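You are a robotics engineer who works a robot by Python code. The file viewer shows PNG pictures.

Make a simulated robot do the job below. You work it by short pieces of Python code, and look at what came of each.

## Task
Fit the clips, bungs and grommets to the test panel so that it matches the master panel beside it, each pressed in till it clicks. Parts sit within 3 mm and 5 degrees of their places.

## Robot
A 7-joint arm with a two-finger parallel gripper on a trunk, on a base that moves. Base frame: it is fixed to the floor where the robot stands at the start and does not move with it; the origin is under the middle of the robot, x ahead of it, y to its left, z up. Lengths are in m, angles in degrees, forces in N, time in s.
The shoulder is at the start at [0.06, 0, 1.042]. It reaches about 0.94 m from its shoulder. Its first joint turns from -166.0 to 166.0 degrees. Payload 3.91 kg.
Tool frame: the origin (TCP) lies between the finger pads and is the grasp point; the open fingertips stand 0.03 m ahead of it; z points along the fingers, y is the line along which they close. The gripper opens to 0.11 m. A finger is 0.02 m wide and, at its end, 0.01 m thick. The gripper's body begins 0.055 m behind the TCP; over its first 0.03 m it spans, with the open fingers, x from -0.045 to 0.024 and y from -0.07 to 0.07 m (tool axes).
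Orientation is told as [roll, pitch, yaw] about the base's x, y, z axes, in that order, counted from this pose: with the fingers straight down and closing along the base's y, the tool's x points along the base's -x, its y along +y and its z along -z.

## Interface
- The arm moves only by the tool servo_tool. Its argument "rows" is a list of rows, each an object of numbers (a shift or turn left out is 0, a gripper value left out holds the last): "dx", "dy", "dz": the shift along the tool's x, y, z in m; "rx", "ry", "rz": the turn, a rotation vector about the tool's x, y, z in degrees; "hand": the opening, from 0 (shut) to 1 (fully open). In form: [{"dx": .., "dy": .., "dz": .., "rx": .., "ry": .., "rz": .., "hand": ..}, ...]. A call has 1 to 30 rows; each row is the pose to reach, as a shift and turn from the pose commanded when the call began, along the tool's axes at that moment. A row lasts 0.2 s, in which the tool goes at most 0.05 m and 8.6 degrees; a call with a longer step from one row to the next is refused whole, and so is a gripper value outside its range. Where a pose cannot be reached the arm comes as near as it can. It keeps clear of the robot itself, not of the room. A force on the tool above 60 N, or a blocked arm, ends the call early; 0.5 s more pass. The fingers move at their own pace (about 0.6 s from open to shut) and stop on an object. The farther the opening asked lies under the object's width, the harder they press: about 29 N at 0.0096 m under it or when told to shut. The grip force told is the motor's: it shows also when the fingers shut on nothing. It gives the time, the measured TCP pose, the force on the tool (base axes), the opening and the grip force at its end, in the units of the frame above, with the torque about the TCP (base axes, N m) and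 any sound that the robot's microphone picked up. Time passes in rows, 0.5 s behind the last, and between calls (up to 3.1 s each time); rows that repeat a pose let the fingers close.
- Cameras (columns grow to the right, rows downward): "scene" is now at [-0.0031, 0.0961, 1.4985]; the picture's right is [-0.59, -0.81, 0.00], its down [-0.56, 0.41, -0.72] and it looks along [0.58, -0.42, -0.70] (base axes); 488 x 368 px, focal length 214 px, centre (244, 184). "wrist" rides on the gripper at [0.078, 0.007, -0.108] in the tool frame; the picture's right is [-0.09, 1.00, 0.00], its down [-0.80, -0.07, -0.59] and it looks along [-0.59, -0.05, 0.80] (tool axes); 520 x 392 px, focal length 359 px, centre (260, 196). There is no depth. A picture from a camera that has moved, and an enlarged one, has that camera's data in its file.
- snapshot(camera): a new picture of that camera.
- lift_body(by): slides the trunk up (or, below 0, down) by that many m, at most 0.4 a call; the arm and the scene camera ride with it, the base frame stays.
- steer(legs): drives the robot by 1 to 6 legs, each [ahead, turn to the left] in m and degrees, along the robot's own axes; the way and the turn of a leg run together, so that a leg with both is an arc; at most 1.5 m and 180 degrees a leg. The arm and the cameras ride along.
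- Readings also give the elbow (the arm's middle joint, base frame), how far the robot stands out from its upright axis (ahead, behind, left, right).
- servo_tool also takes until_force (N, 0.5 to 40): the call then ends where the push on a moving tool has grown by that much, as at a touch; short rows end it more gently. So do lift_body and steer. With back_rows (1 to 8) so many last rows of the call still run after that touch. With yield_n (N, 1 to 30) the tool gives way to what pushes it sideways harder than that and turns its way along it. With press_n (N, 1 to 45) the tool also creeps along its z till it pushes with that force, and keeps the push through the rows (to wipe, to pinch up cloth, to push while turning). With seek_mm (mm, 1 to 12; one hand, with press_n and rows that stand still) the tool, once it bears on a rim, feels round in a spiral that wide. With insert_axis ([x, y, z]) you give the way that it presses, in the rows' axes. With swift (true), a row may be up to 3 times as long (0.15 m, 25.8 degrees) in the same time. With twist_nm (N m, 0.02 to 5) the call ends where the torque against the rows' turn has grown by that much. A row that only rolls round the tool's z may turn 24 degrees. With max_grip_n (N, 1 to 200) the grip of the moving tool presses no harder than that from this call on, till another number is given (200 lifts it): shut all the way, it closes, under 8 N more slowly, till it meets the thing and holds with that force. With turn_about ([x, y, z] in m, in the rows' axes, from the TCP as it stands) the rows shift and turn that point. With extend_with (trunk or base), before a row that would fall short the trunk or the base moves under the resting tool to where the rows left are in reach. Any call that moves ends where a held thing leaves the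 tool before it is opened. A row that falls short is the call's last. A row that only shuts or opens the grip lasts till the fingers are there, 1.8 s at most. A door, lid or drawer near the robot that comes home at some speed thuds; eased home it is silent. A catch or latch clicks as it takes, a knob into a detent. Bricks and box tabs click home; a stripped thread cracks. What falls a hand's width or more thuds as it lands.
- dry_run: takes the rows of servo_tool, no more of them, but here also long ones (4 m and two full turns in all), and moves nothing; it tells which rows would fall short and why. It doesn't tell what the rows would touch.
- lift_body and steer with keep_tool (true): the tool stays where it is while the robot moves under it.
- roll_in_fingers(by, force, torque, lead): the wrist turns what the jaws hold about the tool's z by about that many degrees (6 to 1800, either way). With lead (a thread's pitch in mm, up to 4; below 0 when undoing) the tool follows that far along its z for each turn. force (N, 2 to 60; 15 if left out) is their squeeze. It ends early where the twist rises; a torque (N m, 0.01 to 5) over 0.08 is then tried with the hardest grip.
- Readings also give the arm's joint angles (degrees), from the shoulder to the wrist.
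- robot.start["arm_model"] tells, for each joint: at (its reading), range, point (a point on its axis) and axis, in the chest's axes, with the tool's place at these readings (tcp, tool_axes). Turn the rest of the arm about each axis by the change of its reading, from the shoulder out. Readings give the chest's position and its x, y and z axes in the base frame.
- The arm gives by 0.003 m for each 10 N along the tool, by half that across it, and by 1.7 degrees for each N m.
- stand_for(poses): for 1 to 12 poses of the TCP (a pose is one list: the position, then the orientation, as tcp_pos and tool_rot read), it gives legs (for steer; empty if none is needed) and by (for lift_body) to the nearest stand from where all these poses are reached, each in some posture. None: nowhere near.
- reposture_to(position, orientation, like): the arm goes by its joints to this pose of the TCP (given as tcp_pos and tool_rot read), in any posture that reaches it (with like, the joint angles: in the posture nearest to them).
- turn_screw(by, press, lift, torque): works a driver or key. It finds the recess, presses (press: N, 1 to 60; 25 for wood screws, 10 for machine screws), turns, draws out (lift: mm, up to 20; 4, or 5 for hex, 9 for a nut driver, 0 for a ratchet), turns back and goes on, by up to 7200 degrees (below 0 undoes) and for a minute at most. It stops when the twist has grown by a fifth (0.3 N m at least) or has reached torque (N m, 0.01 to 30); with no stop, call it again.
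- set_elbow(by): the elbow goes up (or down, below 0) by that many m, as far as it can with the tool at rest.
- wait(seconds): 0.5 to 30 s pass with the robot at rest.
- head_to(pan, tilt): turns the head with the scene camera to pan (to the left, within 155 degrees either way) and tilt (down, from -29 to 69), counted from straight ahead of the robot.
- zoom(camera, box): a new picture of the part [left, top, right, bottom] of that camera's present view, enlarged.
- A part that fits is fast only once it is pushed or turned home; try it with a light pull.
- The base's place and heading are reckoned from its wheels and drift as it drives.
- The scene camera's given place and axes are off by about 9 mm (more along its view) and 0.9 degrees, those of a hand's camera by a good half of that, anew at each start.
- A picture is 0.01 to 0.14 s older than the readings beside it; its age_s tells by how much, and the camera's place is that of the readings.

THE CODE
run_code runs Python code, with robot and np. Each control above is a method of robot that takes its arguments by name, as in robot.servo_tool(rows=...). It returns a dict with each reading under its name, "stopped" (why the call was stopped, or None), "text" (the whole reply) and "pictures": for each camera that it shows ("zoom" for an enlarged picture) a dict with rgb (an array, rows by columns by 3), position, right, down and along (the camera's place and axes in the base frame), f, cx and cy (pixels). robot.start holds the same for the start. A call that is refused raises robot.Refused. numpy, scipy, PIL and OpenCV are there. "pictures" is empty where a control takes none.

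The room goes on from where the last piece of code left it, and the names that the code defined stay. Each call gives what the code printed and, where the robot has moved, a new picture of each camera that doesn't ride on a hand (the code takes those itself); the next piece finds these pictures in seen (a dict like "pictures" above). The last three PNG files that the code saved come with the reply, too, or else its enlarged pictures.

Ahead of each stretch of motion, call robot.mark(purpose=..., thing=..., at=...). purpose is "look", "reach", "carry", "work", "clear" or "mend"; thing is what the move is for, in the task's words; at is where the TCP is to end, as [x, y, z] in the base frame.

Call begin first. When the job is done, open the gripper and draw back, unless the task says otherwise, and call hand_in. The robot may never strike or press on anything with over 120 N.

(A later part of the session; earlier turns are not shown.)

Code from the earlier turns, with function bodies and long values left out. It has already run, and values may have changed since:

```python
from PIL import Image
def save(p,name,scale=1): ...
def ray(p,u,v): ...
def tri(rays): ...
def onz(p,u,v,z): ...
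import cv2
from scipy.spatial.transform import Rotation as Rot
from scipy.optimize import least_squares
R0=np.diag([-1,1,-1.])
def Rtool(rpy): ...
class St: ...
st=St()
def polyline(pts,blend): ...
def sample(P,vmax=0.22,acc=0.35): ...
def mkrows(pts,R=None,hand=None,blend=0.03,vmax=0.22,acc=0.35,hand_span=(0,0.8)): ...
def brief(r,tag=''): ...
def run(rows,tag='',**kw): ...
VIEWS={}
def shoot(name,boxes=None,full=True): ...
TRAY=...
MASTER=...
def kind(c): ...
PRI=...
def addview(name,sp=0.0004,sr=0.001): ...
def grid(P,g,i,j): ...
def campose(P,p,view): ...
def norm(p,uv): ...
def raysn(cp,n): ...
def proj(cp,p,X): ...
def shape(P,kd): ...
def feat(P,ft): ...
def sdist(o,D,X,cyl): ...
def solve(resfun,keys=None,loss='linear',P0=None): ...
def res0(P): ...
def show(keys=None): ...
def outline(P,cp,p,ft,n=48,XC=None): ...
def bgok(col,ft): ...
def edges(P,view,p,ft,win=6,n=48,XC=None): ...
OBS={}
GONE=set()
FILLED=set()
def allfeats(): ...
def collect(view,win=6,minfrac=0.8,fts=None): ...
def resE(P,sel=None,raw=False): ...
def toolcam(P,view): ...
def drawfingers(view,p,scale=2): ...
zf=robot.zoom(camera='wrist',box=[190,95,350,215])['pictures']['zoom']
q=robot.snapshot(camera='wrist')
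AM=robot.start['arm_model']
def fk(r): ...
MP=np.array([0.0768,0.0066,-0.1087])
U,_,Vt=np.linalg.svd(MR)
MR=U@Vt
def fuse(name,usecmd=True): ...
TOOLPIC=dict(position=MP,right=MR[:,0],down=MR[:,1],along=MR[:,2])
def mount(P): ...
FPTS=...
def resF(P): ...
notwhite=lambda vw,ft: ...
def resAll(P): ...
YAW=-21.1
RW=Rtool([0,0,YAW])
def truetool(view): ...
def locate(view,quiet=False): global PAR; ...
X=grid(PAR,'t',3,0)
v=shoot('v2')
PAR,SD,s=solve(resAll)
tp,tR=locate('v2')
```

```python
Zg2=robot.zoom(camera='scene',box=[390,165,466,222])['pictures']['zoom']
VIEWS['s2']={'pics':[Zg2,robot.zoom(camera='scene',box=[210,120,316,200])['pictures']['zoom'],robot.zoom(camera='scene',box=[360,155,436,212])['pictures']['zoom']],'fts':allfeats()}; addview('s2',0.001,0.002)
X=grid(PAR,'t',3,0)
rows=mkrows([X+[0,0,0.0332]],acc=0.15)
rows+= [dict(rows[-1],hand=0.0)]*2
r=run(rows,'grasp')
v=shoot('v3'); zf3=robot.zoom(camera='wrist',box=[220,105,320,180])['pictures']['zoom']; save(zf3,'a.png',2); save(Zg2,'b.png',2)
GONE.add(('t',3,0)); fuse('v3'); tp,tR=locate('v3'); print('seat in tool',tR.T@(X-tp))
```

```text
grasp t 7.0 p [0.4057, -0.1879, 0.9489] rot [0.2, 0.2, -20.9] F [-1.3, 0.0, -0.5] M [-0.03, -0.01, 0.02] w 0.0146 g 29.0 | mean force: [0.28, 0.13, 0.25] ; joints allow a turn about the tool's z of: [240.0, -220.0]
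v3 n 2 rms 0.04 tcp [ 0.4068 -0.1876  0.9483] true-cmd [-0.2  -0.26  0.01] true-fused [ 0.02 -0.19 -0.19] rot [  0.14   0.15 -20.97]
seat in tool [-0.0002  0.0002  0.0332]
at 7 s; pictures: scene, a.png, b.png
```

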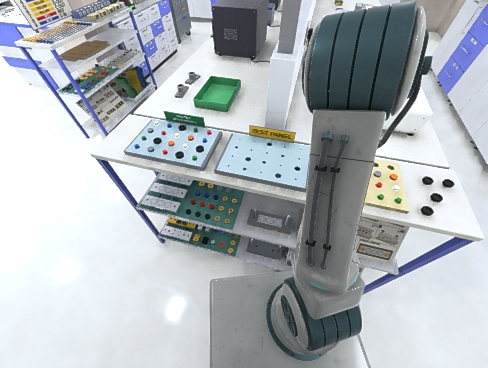

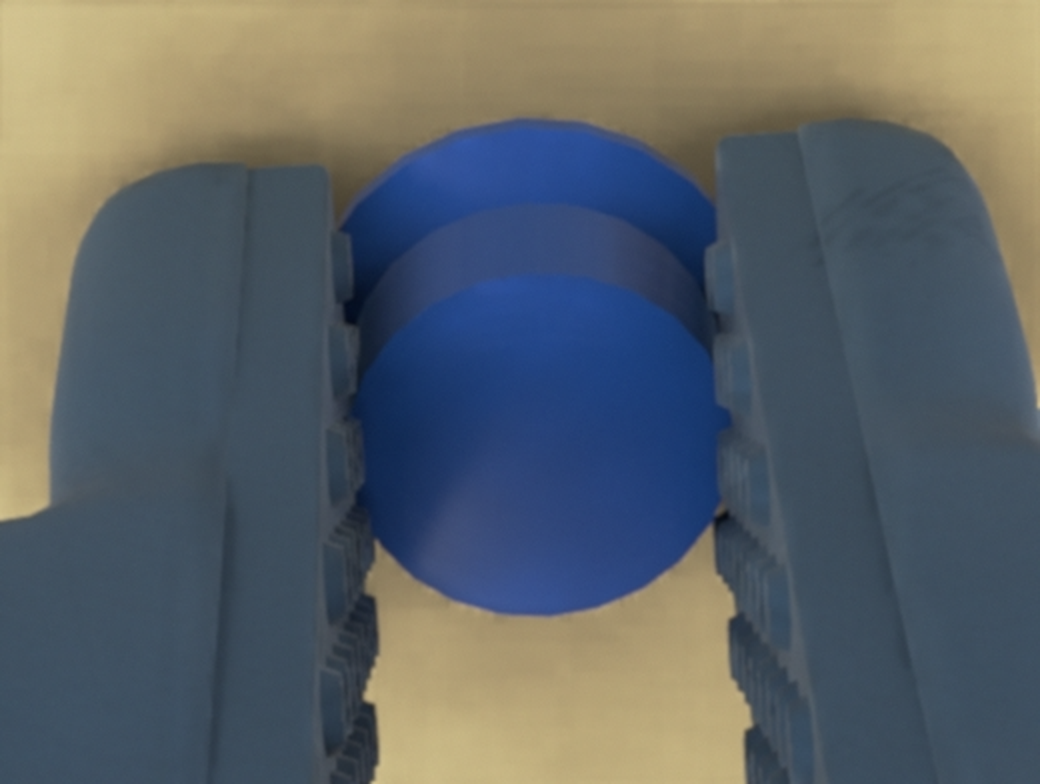

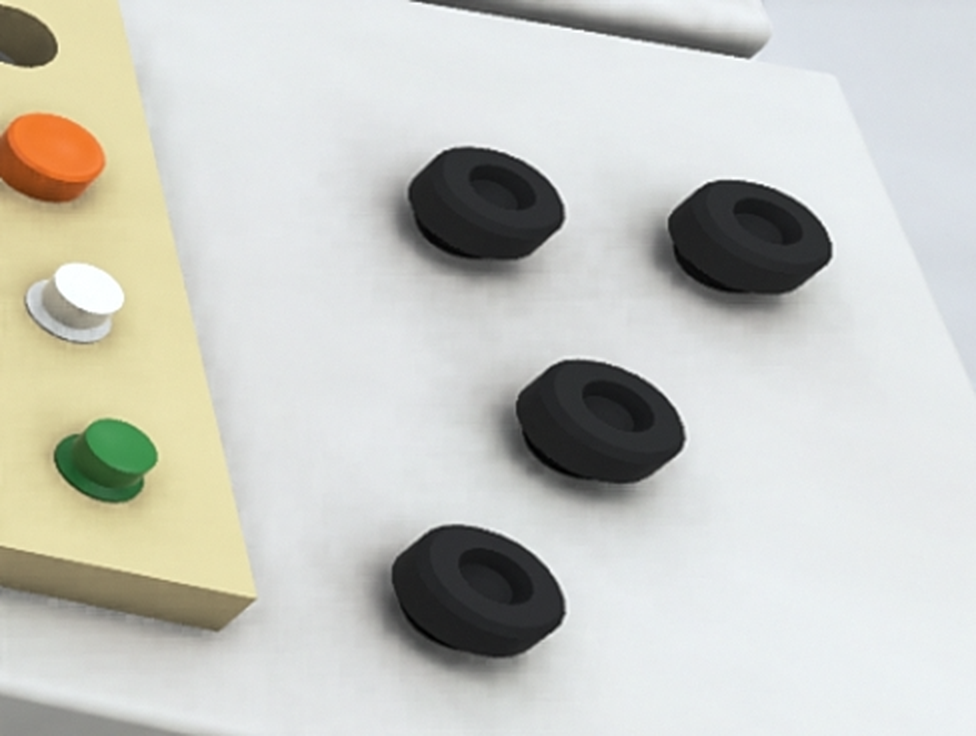

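```python
H=grid(PAR,'p',1,4)
robot.mark(purpose='carry',thing='blue clip',at=list(H+[0,0,0.0332]))
ZC=1.005
r=run(mkrows([[st.p[0],st.p[1],ZC],[H[0],H[1],ZC],H+[0,0,0.053]],blend=[(0.035,0.05),(0.05,0.027)]),'carry')
v=shoot('v4'); zf4=robot.zoom(camera='wrist',box=[210,85,330,175])['pictures']['zoom']; save(zf4,'a.png',2); save(v['full'],'c.png',2)
fuse('v4'); tp,tR=locate('v4'); print('hole in tool',tR.T@(H-tp))
def scenezoom(X,half=30):
    p=robot.snapshot(camera='scene')['pictures']['scene']; u,v_=proj(campose(PAR,p,'s1'),p,X)[0]
    return robot.zoom(camera='scene',box=[int(u-half),int(v_-half*0.75),int(u+half),int(v_+half*0.75)])['pictures']['zoom']
zs=scenezoom(H+[0,0,0.02]); save(zs,'b.png',2)
```

```text
carry t 9.1 p [0.5421, -0.1143, 0.9755] rot [0.1, -0.1, -21.0] F [0.2, 0.2, 0.1] M [0.01, -0.01, 0.01] w 0.0146 g 29.0 | joints allow a turn about the tool's z of: [210.0, -230.0]
v4 n 6 rms 0.13 tcp [ 0.5434 -0.1138  0.9755] true-cmd [ 1.28  1.43 -0.55] true-fused [0.72 0.67 0.06] rot [  0.14  -0.11 -21.  ]
hole in tool [ 0.0008 -0.0019  0.0524]
at 9 s; pictures: scene, a.png, c.png, b.png
```

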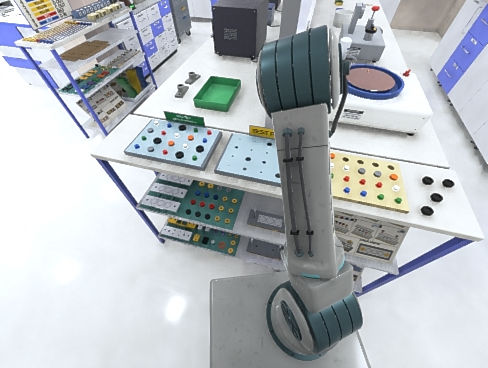

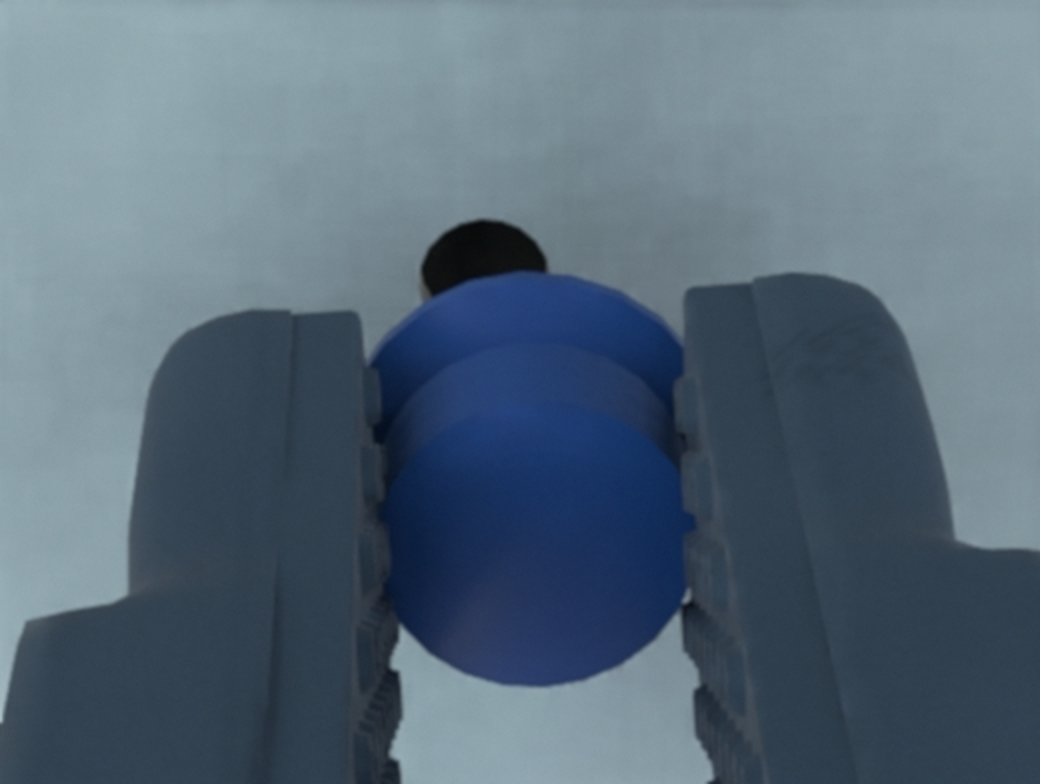

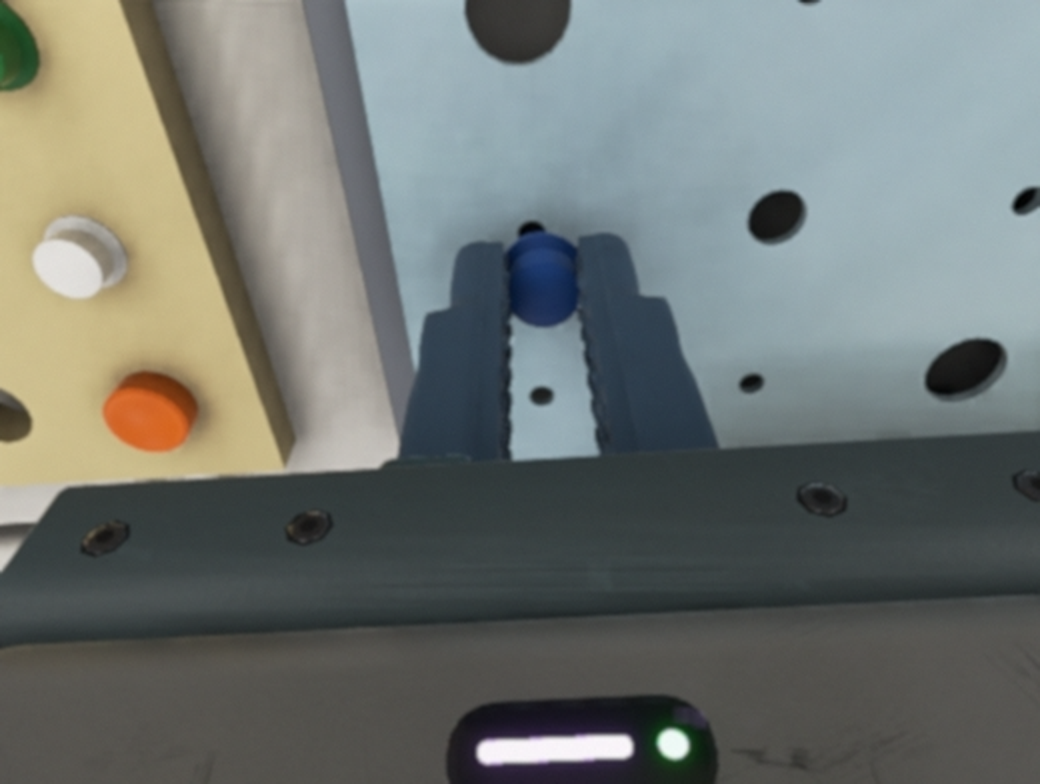

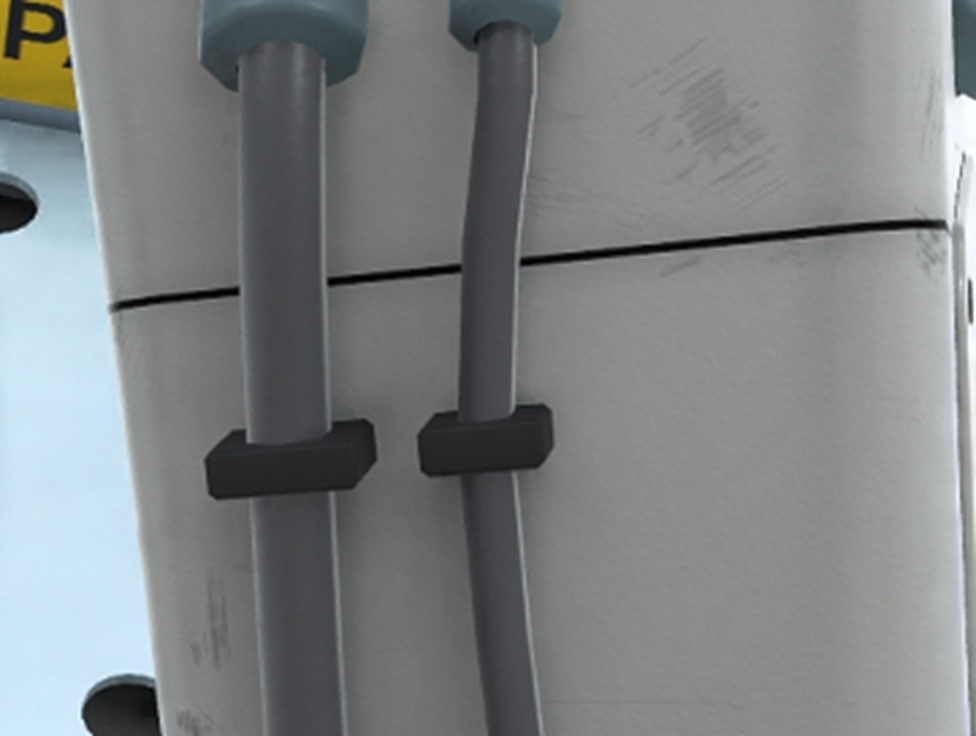

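```python
def bgok(col,ft):
    R_,G_,B_=col
    if ft[0]=='t': return R_>110 and G_>100 and R_-B_>25 and R_-G_<40
    if ft[0] in 'ph': return B_>100 and B_-R_>6 and R_>88
    return min(col)>90 and max(col)-min(col)<30
PAR,SD,s=solve(resAll); show(['tx','ty','tz','tyaw','px','py','pz','pyaw','wt0','wt1','wt2','wr0','wr1','wr2','fz'])
def held(view,kd,zseat,p,draw=None):
    tp,tR=truetool(view); cp=campose(PAR,VIEWS[view]['pics'][0],view)
    for k in ('position','right','down','along'): p[k]=VIEWS[view]['pics'][0][k]
    xy=np.zeros(2); cyl=shape(PAR,kd)
    for win in (14,5):
        e=edges(PAR,view,p,('h',),win,96,XC=(tp+tR@[xy[0],xy[1],zseat],cyl))
        if len(e)<10: print('held: few edges',len(e)); return None
        o,D=raysn(cp,norm(p,e))
        s=least_squares(lambda x:sdist(o,D,tp+tR@[x[0]*1e-3,x[1]*1e-3,zseat],cyl)*1e3-x[2],np.r_[xy*1e3,0],loss='soft_l1',f_scale=0.05); xy=s.x[:2]*1e-3
    print('held xy',(xy*1e3).round(2),'size %.2f'%s.x[2],'n',len(e),'med res %.3f'%np.median(np.abs(s.fun)))
    if draw:
        im=cv2.resize(p['rgb'],None,fx=2,fy=2,interpolation=cv2.INTER_CUBIC)
        for q in e: cv2.circle(im,(int(q[0]*2),int(q[1]*2)),2,(255,0,255),-1)
        Image.fromarray(im).save(draw)
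    return np.r_[xy,zseat]
tp,tR=locate('v4'); H=grid(PAR,'p',1,4)
for k,d in resE(PAR,lambda vw,ft:vw=='v4',raw=True): print(k,len(d),'%.2f %.2f'%(d.mean()*1e3,d.std()*1e3),end=' | ')
hp=held('v4','clip',0.0332,zf4,'a.png')
delta=H-(tp+tR@hp); print('delta',delta*1e3)
```

```text
tx 0.4392(0.0005), ty -0.3113(0.0003), tz 0.9153(0.0009), tyaw -21.1491(0.0795), px 0.5617(0.0006), py 0.0054(0.0004), pz 0.9233(0.0009), pyaw -21.1497(0.0824), wt0 -0.0072(0.0002), wt1 0.0049(0.0005), wt2 -0.0023(0.0008), wr0 0.0017(0.0011), wr1 0.0163(0.0011), wr2 -0.0103(0.0011), fz 0.0302(0.0007)
v4 n 6 rms 0.08 tcp [ 0.5432 -0.114   0.9756] true-cmd [ 1.03  1.22 -0.5 ] true-fused [0.48 0.46 0.11] rot [  0.14  -0.11 -21.  ]
('v4', ('t', 0, 0)) 41 0.02 0.06 | ('v4', ('t', 1, 0)) 48 -0.07 0.27 | ('v4', ('p', 0, 2)) 48 0.03 0.07 | ('v4', ('p', 0, 3)) 48 0.06 0.03 | ('v4', ('p', 0, 4)) 48 0.09 0.02 | ('v4', ('p', 1, 2)) 34 0.08 0.02 | ('v4', ('p', 1, 3)) 48 0.07 0.06 | held xy [-0.22 -0.02] size 0.07 n 36 med res 0.021
delta [ -1.6741  -1.3426 -19.0446]
at 9 s; pictures: a.png
```

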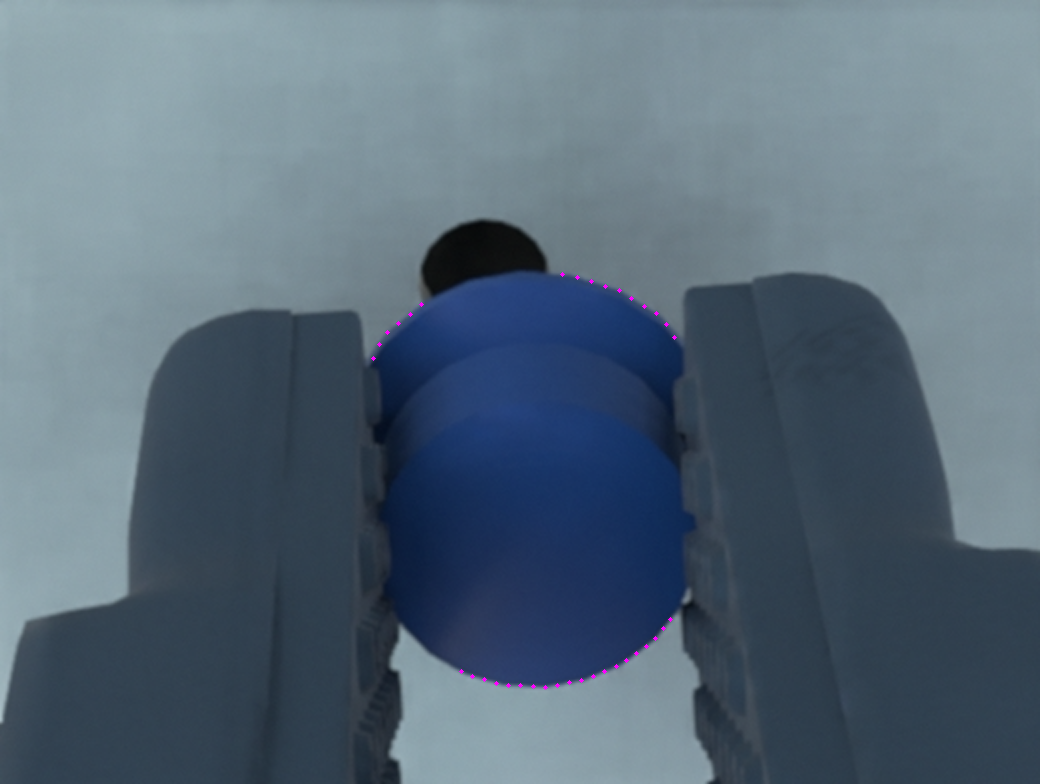

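```python
def rowto(q,**kw):
    d=st.R.T@(np.array(q)-st.p); return dict(dx=float(d[0]),dy=float(d[1]),dz=float(d[2]),**kw)
seat=st.p+delta
robot.mark(purpose='work',thing='blue clip',at=list(seat))
hs=[0.016,0.0125,0.01,0.0075,0.005,0.003,0.001,-0.001,-0.003]
r=run([rowto(seat+[0,0,h]) for h in hs],'down',until_force=6)
v=shoot('v5'); zf5=robot.zoom(camera='wrist',box=[210,85,330,175])['pictures']['zoom']
fuse('v5',False); tp,tR=locate('v5'); hp=held('v5','clip',0.0332,zf5,'a.png'); print('delta',(H-(tp+tR@hp))*1e3)
```

```text
down t 11.6 p [0.5407, -0.1165, 0.9563] rot [0.2, 0.0, -21.0] F [0.8, 3.8, -0.4] M [0.05, -0.05, -0.01] w 0.0146 g 29.3 | joints allow a turn about the tool's z of: [220.0, -230.0] ; heard: snap ; stopped in row 9: the force on the tool changed by as much as was asked; the commanded pose now lies on the row's line, as far along as the tool got
v5 n 5 rms 0.10 tcp [ 0.5415 -0.1154  0.9565] true-cmd [0.85 1.09 0.24] true-fused [-0.14 -0.2   0.28] rot [  0.21  -0.04 -21.01]
held xy [-0.22 -0.01] size 0.08 n 34 med res 0.019
delta [-0.0077  0.0106 -0.0225]
at 12 s; pictures: scene, a.png
```

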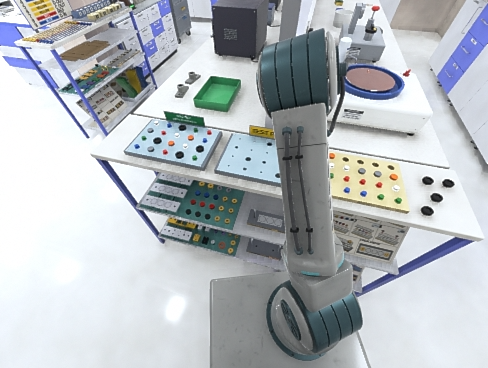

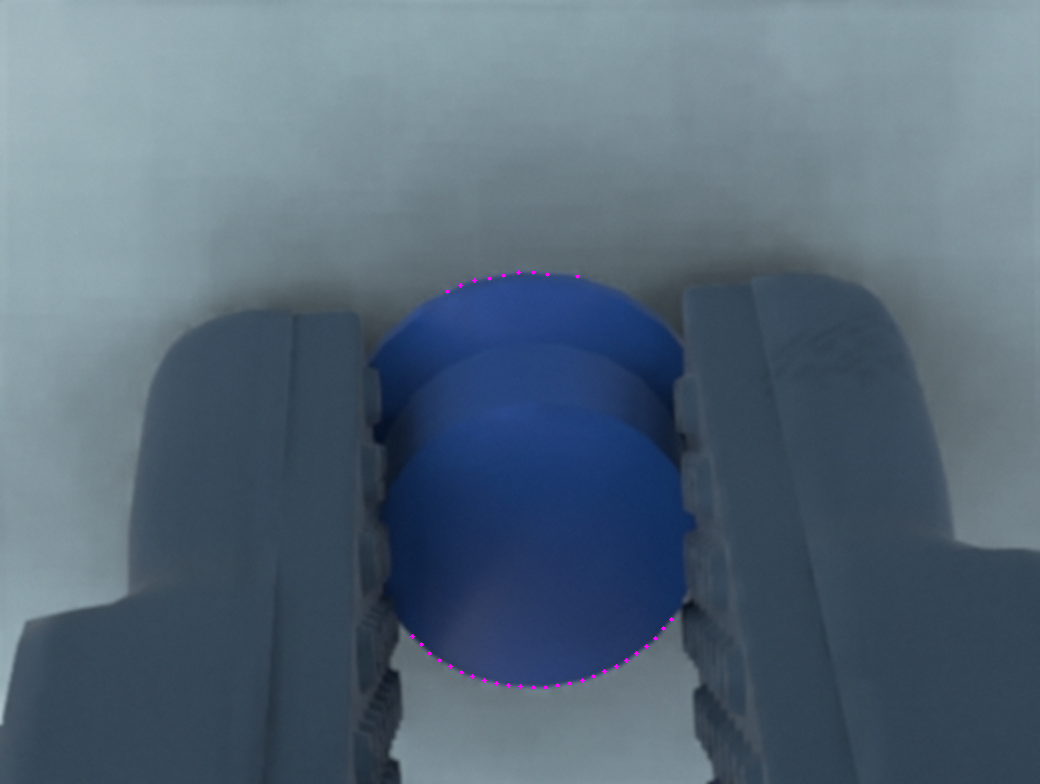

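```python
st.p=np.array([seat[0],seat[1],tp[2]]); FILLED.add(('p',1,4))
r=run([dict(dz=-0.001),dict(dz=-0.002)],'pull')
v=shoot('v6'); fuse('v6',False); tp,tR=locate('v6'); print('delta',(H-(tp+tR@hp))*1e3)
```

```text
pull t 12.0 p [0.5407, -0.1165, 0.9563] rot [0.2, 0.0, -21.0] F [2.1, 3.4, -4.1] M [0.09, -0.08, -0.02] w 0.0146 g 29.4 | joints allow a turn about the tool's z of: [220.0, -230.0]
v6 n 4 rms 0.10 tcp [ 0.5414 -0.1154  0.9567] true-cmd [ 0.96  1.16 -1.87] true-fused [ 0.11  0.32 -0.  ] rot [  0.22  -0.06 -21.01]
delta [ 0.0833  0.0037 -0.1487]
at 12 s; pictures: scene, 156_zoom.png, 157_zoom.png, 158_zoom.png
```

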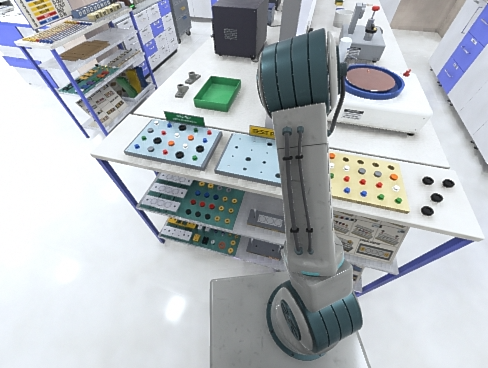

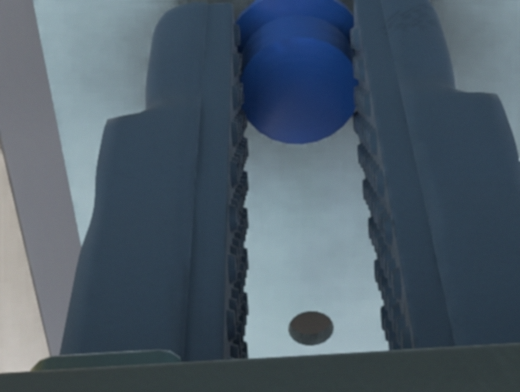

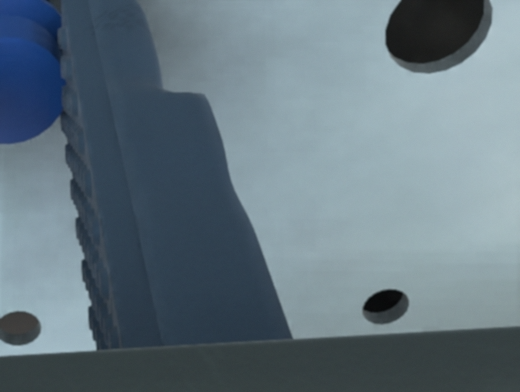

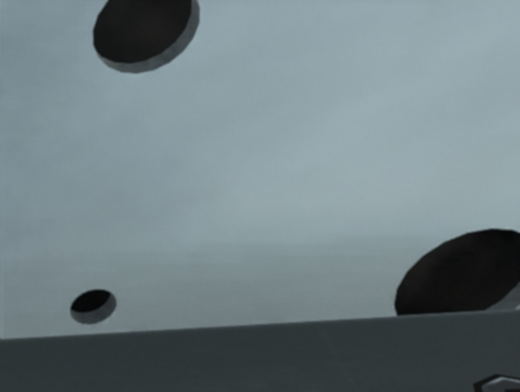

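```python
OPEN={'clip':0.030,'bung':0.036,'grommet':0.044}
PRI['rc']=(0.004,0.002);PAR['rc']=0.004;PRI['rb']=(0.0075,0.002);PAR['rb']=0.0075
_feat0=feat
def feat(P,ft):
    if ft[0]=='f': return grid(P,'p',*ft[1:]),shape(P,kind(MASTER[ft[1]][ft[2]]))
    if ft[0]=='e': return grid(P,'t',*ft[1:]),[(P['rc' if kind(TRAY[ft[1]][ft[2]])=='clip' else 'rb'],0,0)]
    return _feat0(P,ft)
def bgok(col,ft):
    R_,G_,B_=col
    if ft[0] in 'te': return R_>110 and G_>100 and R_-B_>25 and R_-G_<40
    if ft[0] in 'phf': return B_>100 and B_-R_>6 and R_>88
    return min(col)>90 and max(col)-min(col)<30
def allfeats():
    return [f for f in [('t',i,j) for i in range(4) for j in range(5)]+[('g',k) for k in range(4)] if f not in GONE]+[('e',)+f[1:] for f in GONE if f[0]=='t']+[(('f' if ('p',i,j) in FILLED else 'p'),i,j) for i in range(4) for j in range(5)]
def notwhite(vw,ft):
    if ft[0]=='t' and TRAY[ft[1]][ft[2]]=='white': return False
    if ft[0]=='f' and MASTER[ft[1]][ft[2]]=='white': return False
    return ft[0]!='g' and not(vw[0]=='s' and ft==('p',0,2))
st.n=7
OFF={'t':np.array([0,-0.00025,-0.0001]),'p':np.array([0.0006,0.0006,-0.0003])}
def look(usecmd=True,off=np.zeros(3)):
    name='v%d_'%st.n; st.n+=1
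    V=shoot(name); V['cmd']=V['cmd']+off
    V['zf']=robot.zoom(camera='wrist',box=[205,80,335,178])['pictures']['zoom']; V['pics'].append(V['zf'])
    fuse(name,usecmd); tp,tR=locate(name); return name,tp,tR
def label(c): return c if c=='grommet' else c+' '+kind(c)
def release(c):
    robot.mark(purpose='clear',thing=label(c),at=list(st.p+[0,0,0.018]))
    return run([dict(hand=OPEN[kind(c)]/0.11)]+mkrows([st.p+[0,0,0.018]],acc=0.5),'clear')
def pick(i,j):
    c=TRAY[i][j]; X=grid(PAR,'t',i,j); G=X+[0,0,0.0332]-OFF['t']
    robot.mark(purpose='reach',thing=label(c),at=list(X+[0,0,0.0332]))
    zc=0.992
    rows=mkrows([[st.p[0],st.p[1],zc],[G[0],G[1],zc],G],hand=OPEN[kind(c)]/0.11,blend=[(0.02,0.04),(0.05,0.022)])
    rows+=[dict(rows[-1]),dict(rows[-1],hand=0.0)]
    r=run(rows,'pick'); GONE.add(('t',i,j))
    name,tp,tR=look(off=OFF['t']); st.seat=tR.T@(X-tp); print('seat in tool',(st.seat*1e3).round(2)); st.gv=name
    return r
def carry(c,i,j,hov=0.02):
    H=grid(PAR,'p',i,j); G=H+[0,0,st.seat[2]+hov]-OFF['p']-st.R@[st.seat[0],0,0]
    robot.mark(purpose='carry',thing=label(c),at=list(H+[0,0,st.seat[2]]))
    r=run(mkrows([[st.p[0],st.p[1],ZC],[G[0],G[1],ZC],G],blend=[(0.035,0.05),(0.05,0.018)]),'carry')
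    name,tp,tR=look(off=OFF['p']); hp=held(name,kind(c),st.seat[2],VIEWS[name]['zf'],'a.png')
    st.hp=hp; st.delta=H-(tp+tR@hp); st.hv=name; print('delta',(st.delta*1e3).round(2)); return r
release('blue'); r=pick(3,1); save(VIEWS[st.gv]['full'],'b.png',2)
assert r['stopped'] is None and 0.013<r['width']<0.017
carry('blue',3,0); save(scenezoom(grid(PAR,'p',3,0)+[0,0,0.02]),'c.png',2)
```

```text
clear t 13.7 p [0.5419, -0.1172, 0.9772] rot [0.2, 0.0, -21.0] F [-0.6, -1.5, 0.1] M [0.02, 0.0, 0.03] w 0.0297 g 0.1 | joints allow a turn about the tool's z of: [220.0, -230.0]
pick t 16.3 p [0.3889, -0.2354, 0.9485] rot [0.2, 0.0, -21.0] F [0.6, 0.1, 0.5] M [0.01, 0.02, -0.05] w 0.0147 g 28.8 | mean force: [-0.28, 0.1, 0.09] ; joints allow a turn about the tool's z of: [250.0, -220.0]
v7_ n 3 rms 0.25 tcp [ 0.3879 -0.2355  0.9485] true-cmd [-0.13  0.36 -0.04] true-fused [-0.28 -0.44 -0.1 ] rot [  0.18  -0.02 -21.  ]
seat in tool [-0.24 -0.39 33.16]
carry t 19.6 p [0.5345, 0.1439, 0.9763] rot [0.1, 0.0, -21.1] F [0.6, 0.5, 0.0] M [0.01, 0.0, 0.01] w 0.0147 g 28.9 | joints allow a turn about the tool's z of: [180.0, -260.0]
v8_ n 5 rms 0.08 tcp [0.5349 0.144  0.977 ] true-cmd [ 0.03 -0.35  0.51] true-fused [ 0.37 -0.2   0.02] rot [  0.02  -0.04 -21.06]
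held xy [-0.4   0.01] size 0.06 n 36 med res 0.015
delta [ -0.22   0.41 -20.51]
at 20 s; pictures: scene, b.png, a.png, c.png
```

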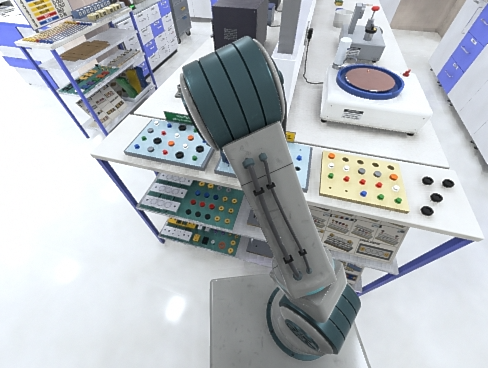

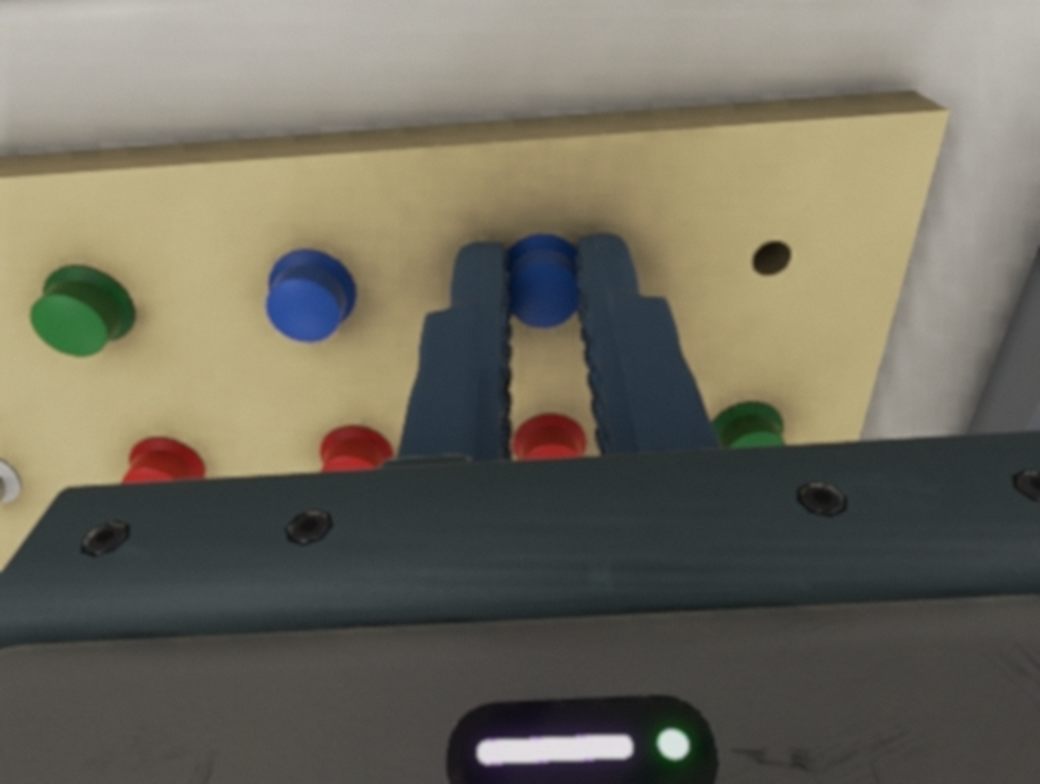

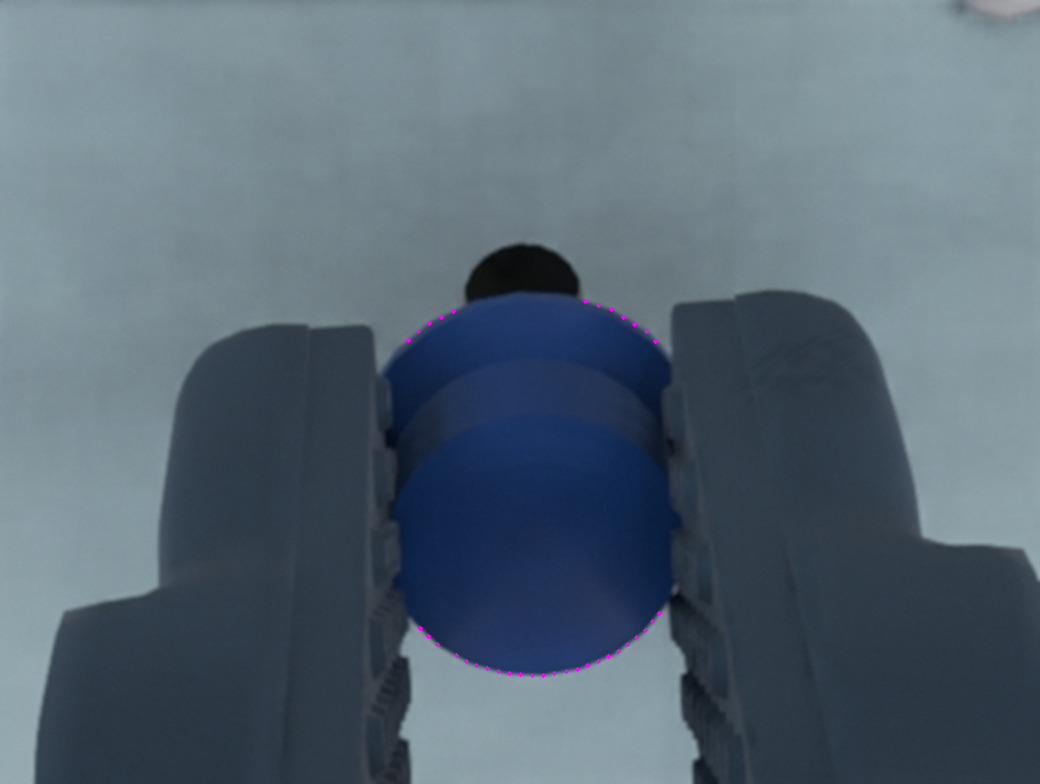

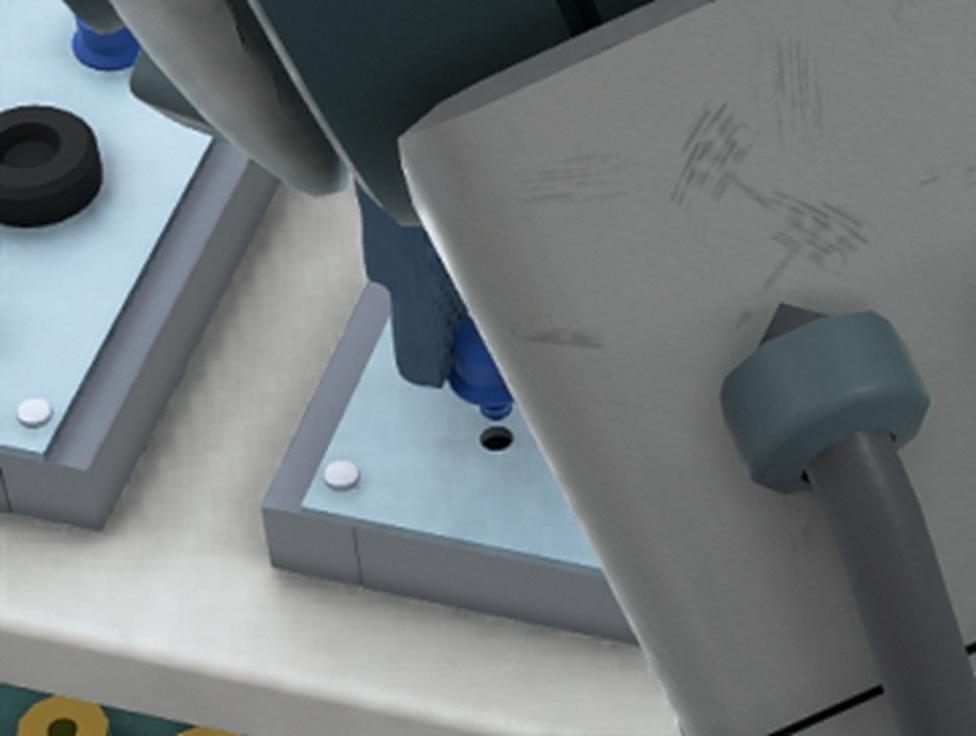

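```python
PAR,_,_=solve(lambda P:resE(P,lambda vw,ft:ft[0]=='e'),['rc']); print(PAR['rc'])
def press(c,i,j,hs=(0.016,0.0125,0.0095,0.0065,0.0035,0.001,-0.0015,-0.004),uf=12):
    H=grid(PAR,'p',i,j); seat=st.p+st.delta; st.seatcmd=seat
    robot.mark(purpose='work',thing=label(c),at=list(H+[0,0,st.hp[2]]))
    r=run([rowto(seat+[0,0,h]) for h in hs],'press',until_force=uf)
    name,tp,tR=look(False); hp=held(name,kind(c),st.hp[2],VIEWS[name]['zf'],'b.png')
    st.res=H-(tp+tR@st.hp); print('left to seat',(st.res*1e3).round(2))
    if r['stopped']: st.p=np.array([seat[0],seat[1],seat[2]-st.res[2]-max(r['ft_force'][2],0)*0.0003])
    st.snap='snap' in r['text'] or 'click' in r['text']
    return r
def pull(c,i,j):
    q=st.seatcmd+[0,0,0.002]
    r=run([rowto((st.p+q)/2),rowto(q)],'pull')
    ok=r['ft_force'][2]<-2.5
    if ok: FILLED.add(('p',i,j))
    return ok
r=press('blue',3,0)
if st.snap: print(pull('blue',3,0))
```

```text
0.004411012660857604
press t 21.4 p [0.5346, 0.1445, 0.9568] rot [0.2, -0.1, -21.1] F [3.7, 2.0, 7.6] M [0.0, 0.01, 0.01] w 0.0147 g 29.4 | joints allow a turn about the tool's z of: [180.0, -260.0] ; heard: snap
v9_ n 5 rms 0.09 tcp [0.5347 0.1443 0.9565] true-cmd [0.6  0.2  4.22] true-fused [-0.35 -0.21  0.2 ] rot [  0.07  -0.11 -21.08]
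held xy [-0.47  0.01] size 0.01 n 25 med res 0.012
left to seat [-0.02  0.03 -0.  ]
pull t 22.0 p [0.5346, 0.1445, 0.9568] rot [0.1, -0.1, -21.1] F [2.6, 1.8, -3.0] M [0.04, -0.14, 0.01] w 0.0147 g 28.4 | joints allow a turn about the tool's z of: [180.0, -260.0]
True
at 22 s; pictures: scene, b.png
```

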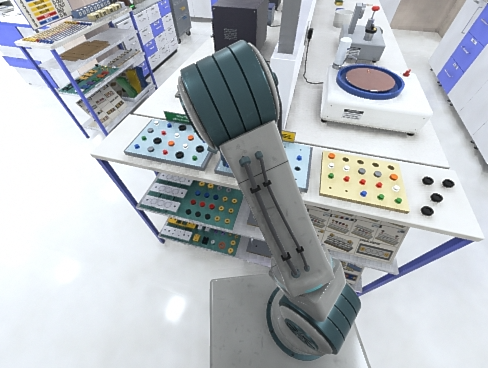

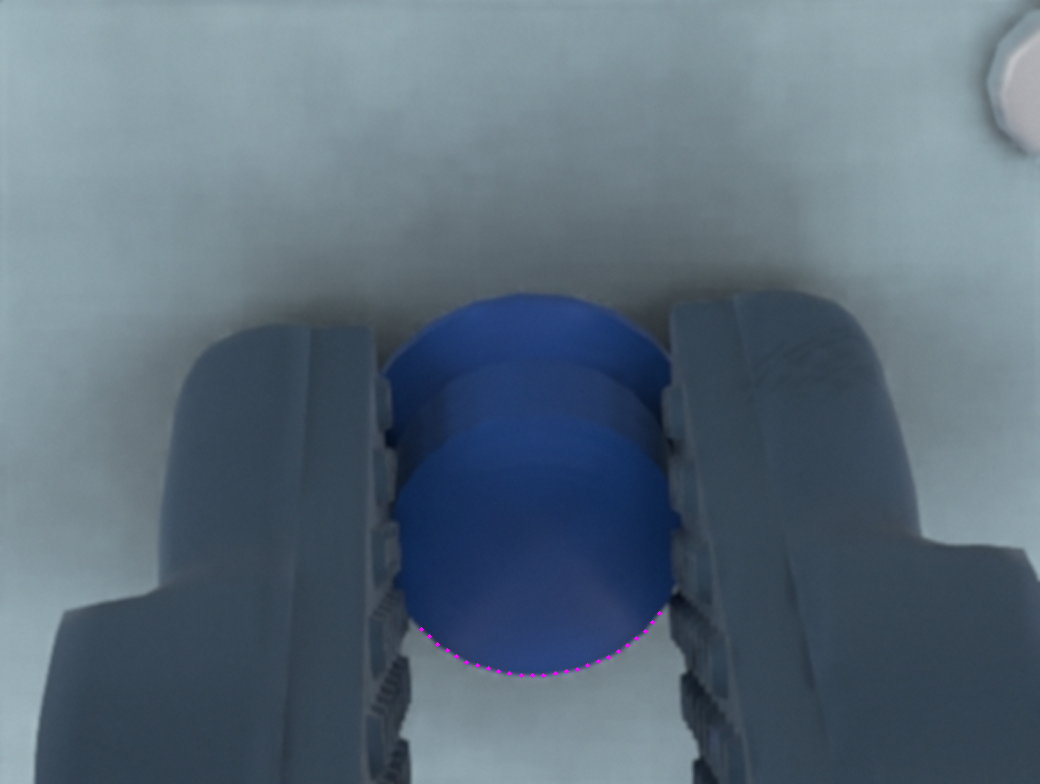

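```python
def pull(c,i,j):
    q=st.seatcmd+[0,0,0.0026]
    r=run([rowto((st.p+q)/2),rowto(q)],'pull')
    ok=r['ft_force'][2]<-2.3
    if ok: FILLED.add(('p',i,j))
    return ok
def cycle(src,dst,**kw):
    c=TRAY[src[0]][src[1]]; assert MASTER[dst[0]][dst[1]]==c and ('t',)+src not in GONE and ('p',)+dst not in FILLED
    print('==',c,src,dst)
    r=release(st.cur); assert r['stopped'] is None
    r=pick(*src); st.cur=c
    lo,hi={'clip':(0.013,0.017),'bung':(0.0205,0.025)}[kind(c)]
    assert r['stopped'] is None and lo<r['width']<hi and abs(st.seat[0])<0.002 and abs(st.seat[2]-0.0332)<0.0015
    r=carry(c,*dst); assert r['stopped'] is None and np.linalg.norm(st.delta[:2])<0.003 and abs(st.delta[2]+0.02)<0.002
    r=press(c,*dst,**kw); assert st.snap and abs(st.res[2])<0.001
    assert pull(c,*dst)
st.cur='blue'
cycle((3,2),(0,1)); save(VIEWS[st.hv]['full'],'c.png',2)
```

```text
== blue (3, 2) (0, 1)
clear t 23.6 p [0.5346, 0.143, 0.9774] rot [0.1, -0.1, -21.1] F [0.4, -0.2, 0.5] M [-0.04, 0.03, 0.03] w 0.0298 g 0.1 | joints allow a turn about the tool's z of: [180.0, -260.0]
pick t 27.5 p [0.3707, -0.2848, 0.9483] rot [0.1, -0.1, -21.1] F [-0.2, 0.6, 0.3] M [0.02, -0.01, 0.06] w 0.0145 g 28.9 | mean force: [0.05, -0.27, 0.43] ; joints allow a turn about the tool's z of: [250.0, -210.0]
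v10_ n 4 rms 0.04 tcp [ 0.3696 -0.2845  0.9488] true-cmd [ 0.34 -0.24  0.32] true-fused [-0.35  0.09  0.43] rot [  0.02  -0.06 -21.06]
seat in tool [ 0.44  0.09 33.52]
carry t 30.9 p [0.6549, 0.0344, 0.9779] rot [0.1, 0.0, -21.1] F [0.4, -0.5, 0.4] M [0.0, 0.02, -0.01] w 0.0145 g 28.7 | joints allow a turn about the tool's z of: [180.0, -230.0]
v11_ n 4 rms 0.11 tcp [0.6532 0.0337 0.9778] true-cmd [-0.52 -0.43  0.96] true-fused [-0.72 -0.45  0.23] rot [  0.02   0.   -21.1 ]
held xy [0.74 0.03] size -0.34 n 12 med res 0.025
delta [  0.78   0.29 -20.96]
press t 32.7 p [0.6534, 0.0349, 0.9569] rot [0.0, -0.1, -21.1] F [0.2, 0.5, 7.6] M [0.02, 0.07, 0.02] w 0.0145 g 29.2 | joints allow a turn about the tool's z of: [190.0, -230.0] ; heard: snap
v12_ n 5 rms 0.11 tcp [0.6535 0.0342 0.9567] true-cmd [-0.39  0.38  4.53] true-fused [ 0.34 -0.43  0.13] rot [  0.02  -0.15 -21.07]
held: few edges 4
left to seat [ 0.39 -0.18  0.13]
pull t 33.4 p [0.6535, 0.0349, 0.9569] rot [0.0, 0.0, -21.1] F [-1.6, 1.2, -6.1] M [0.03, -0.13, -0.02] w 0.0145 g 29.1 | joints allow a turn about the tool's z of: [180.0, -230.0]
at 33 s; pictures: scene, a.png, c.png
```

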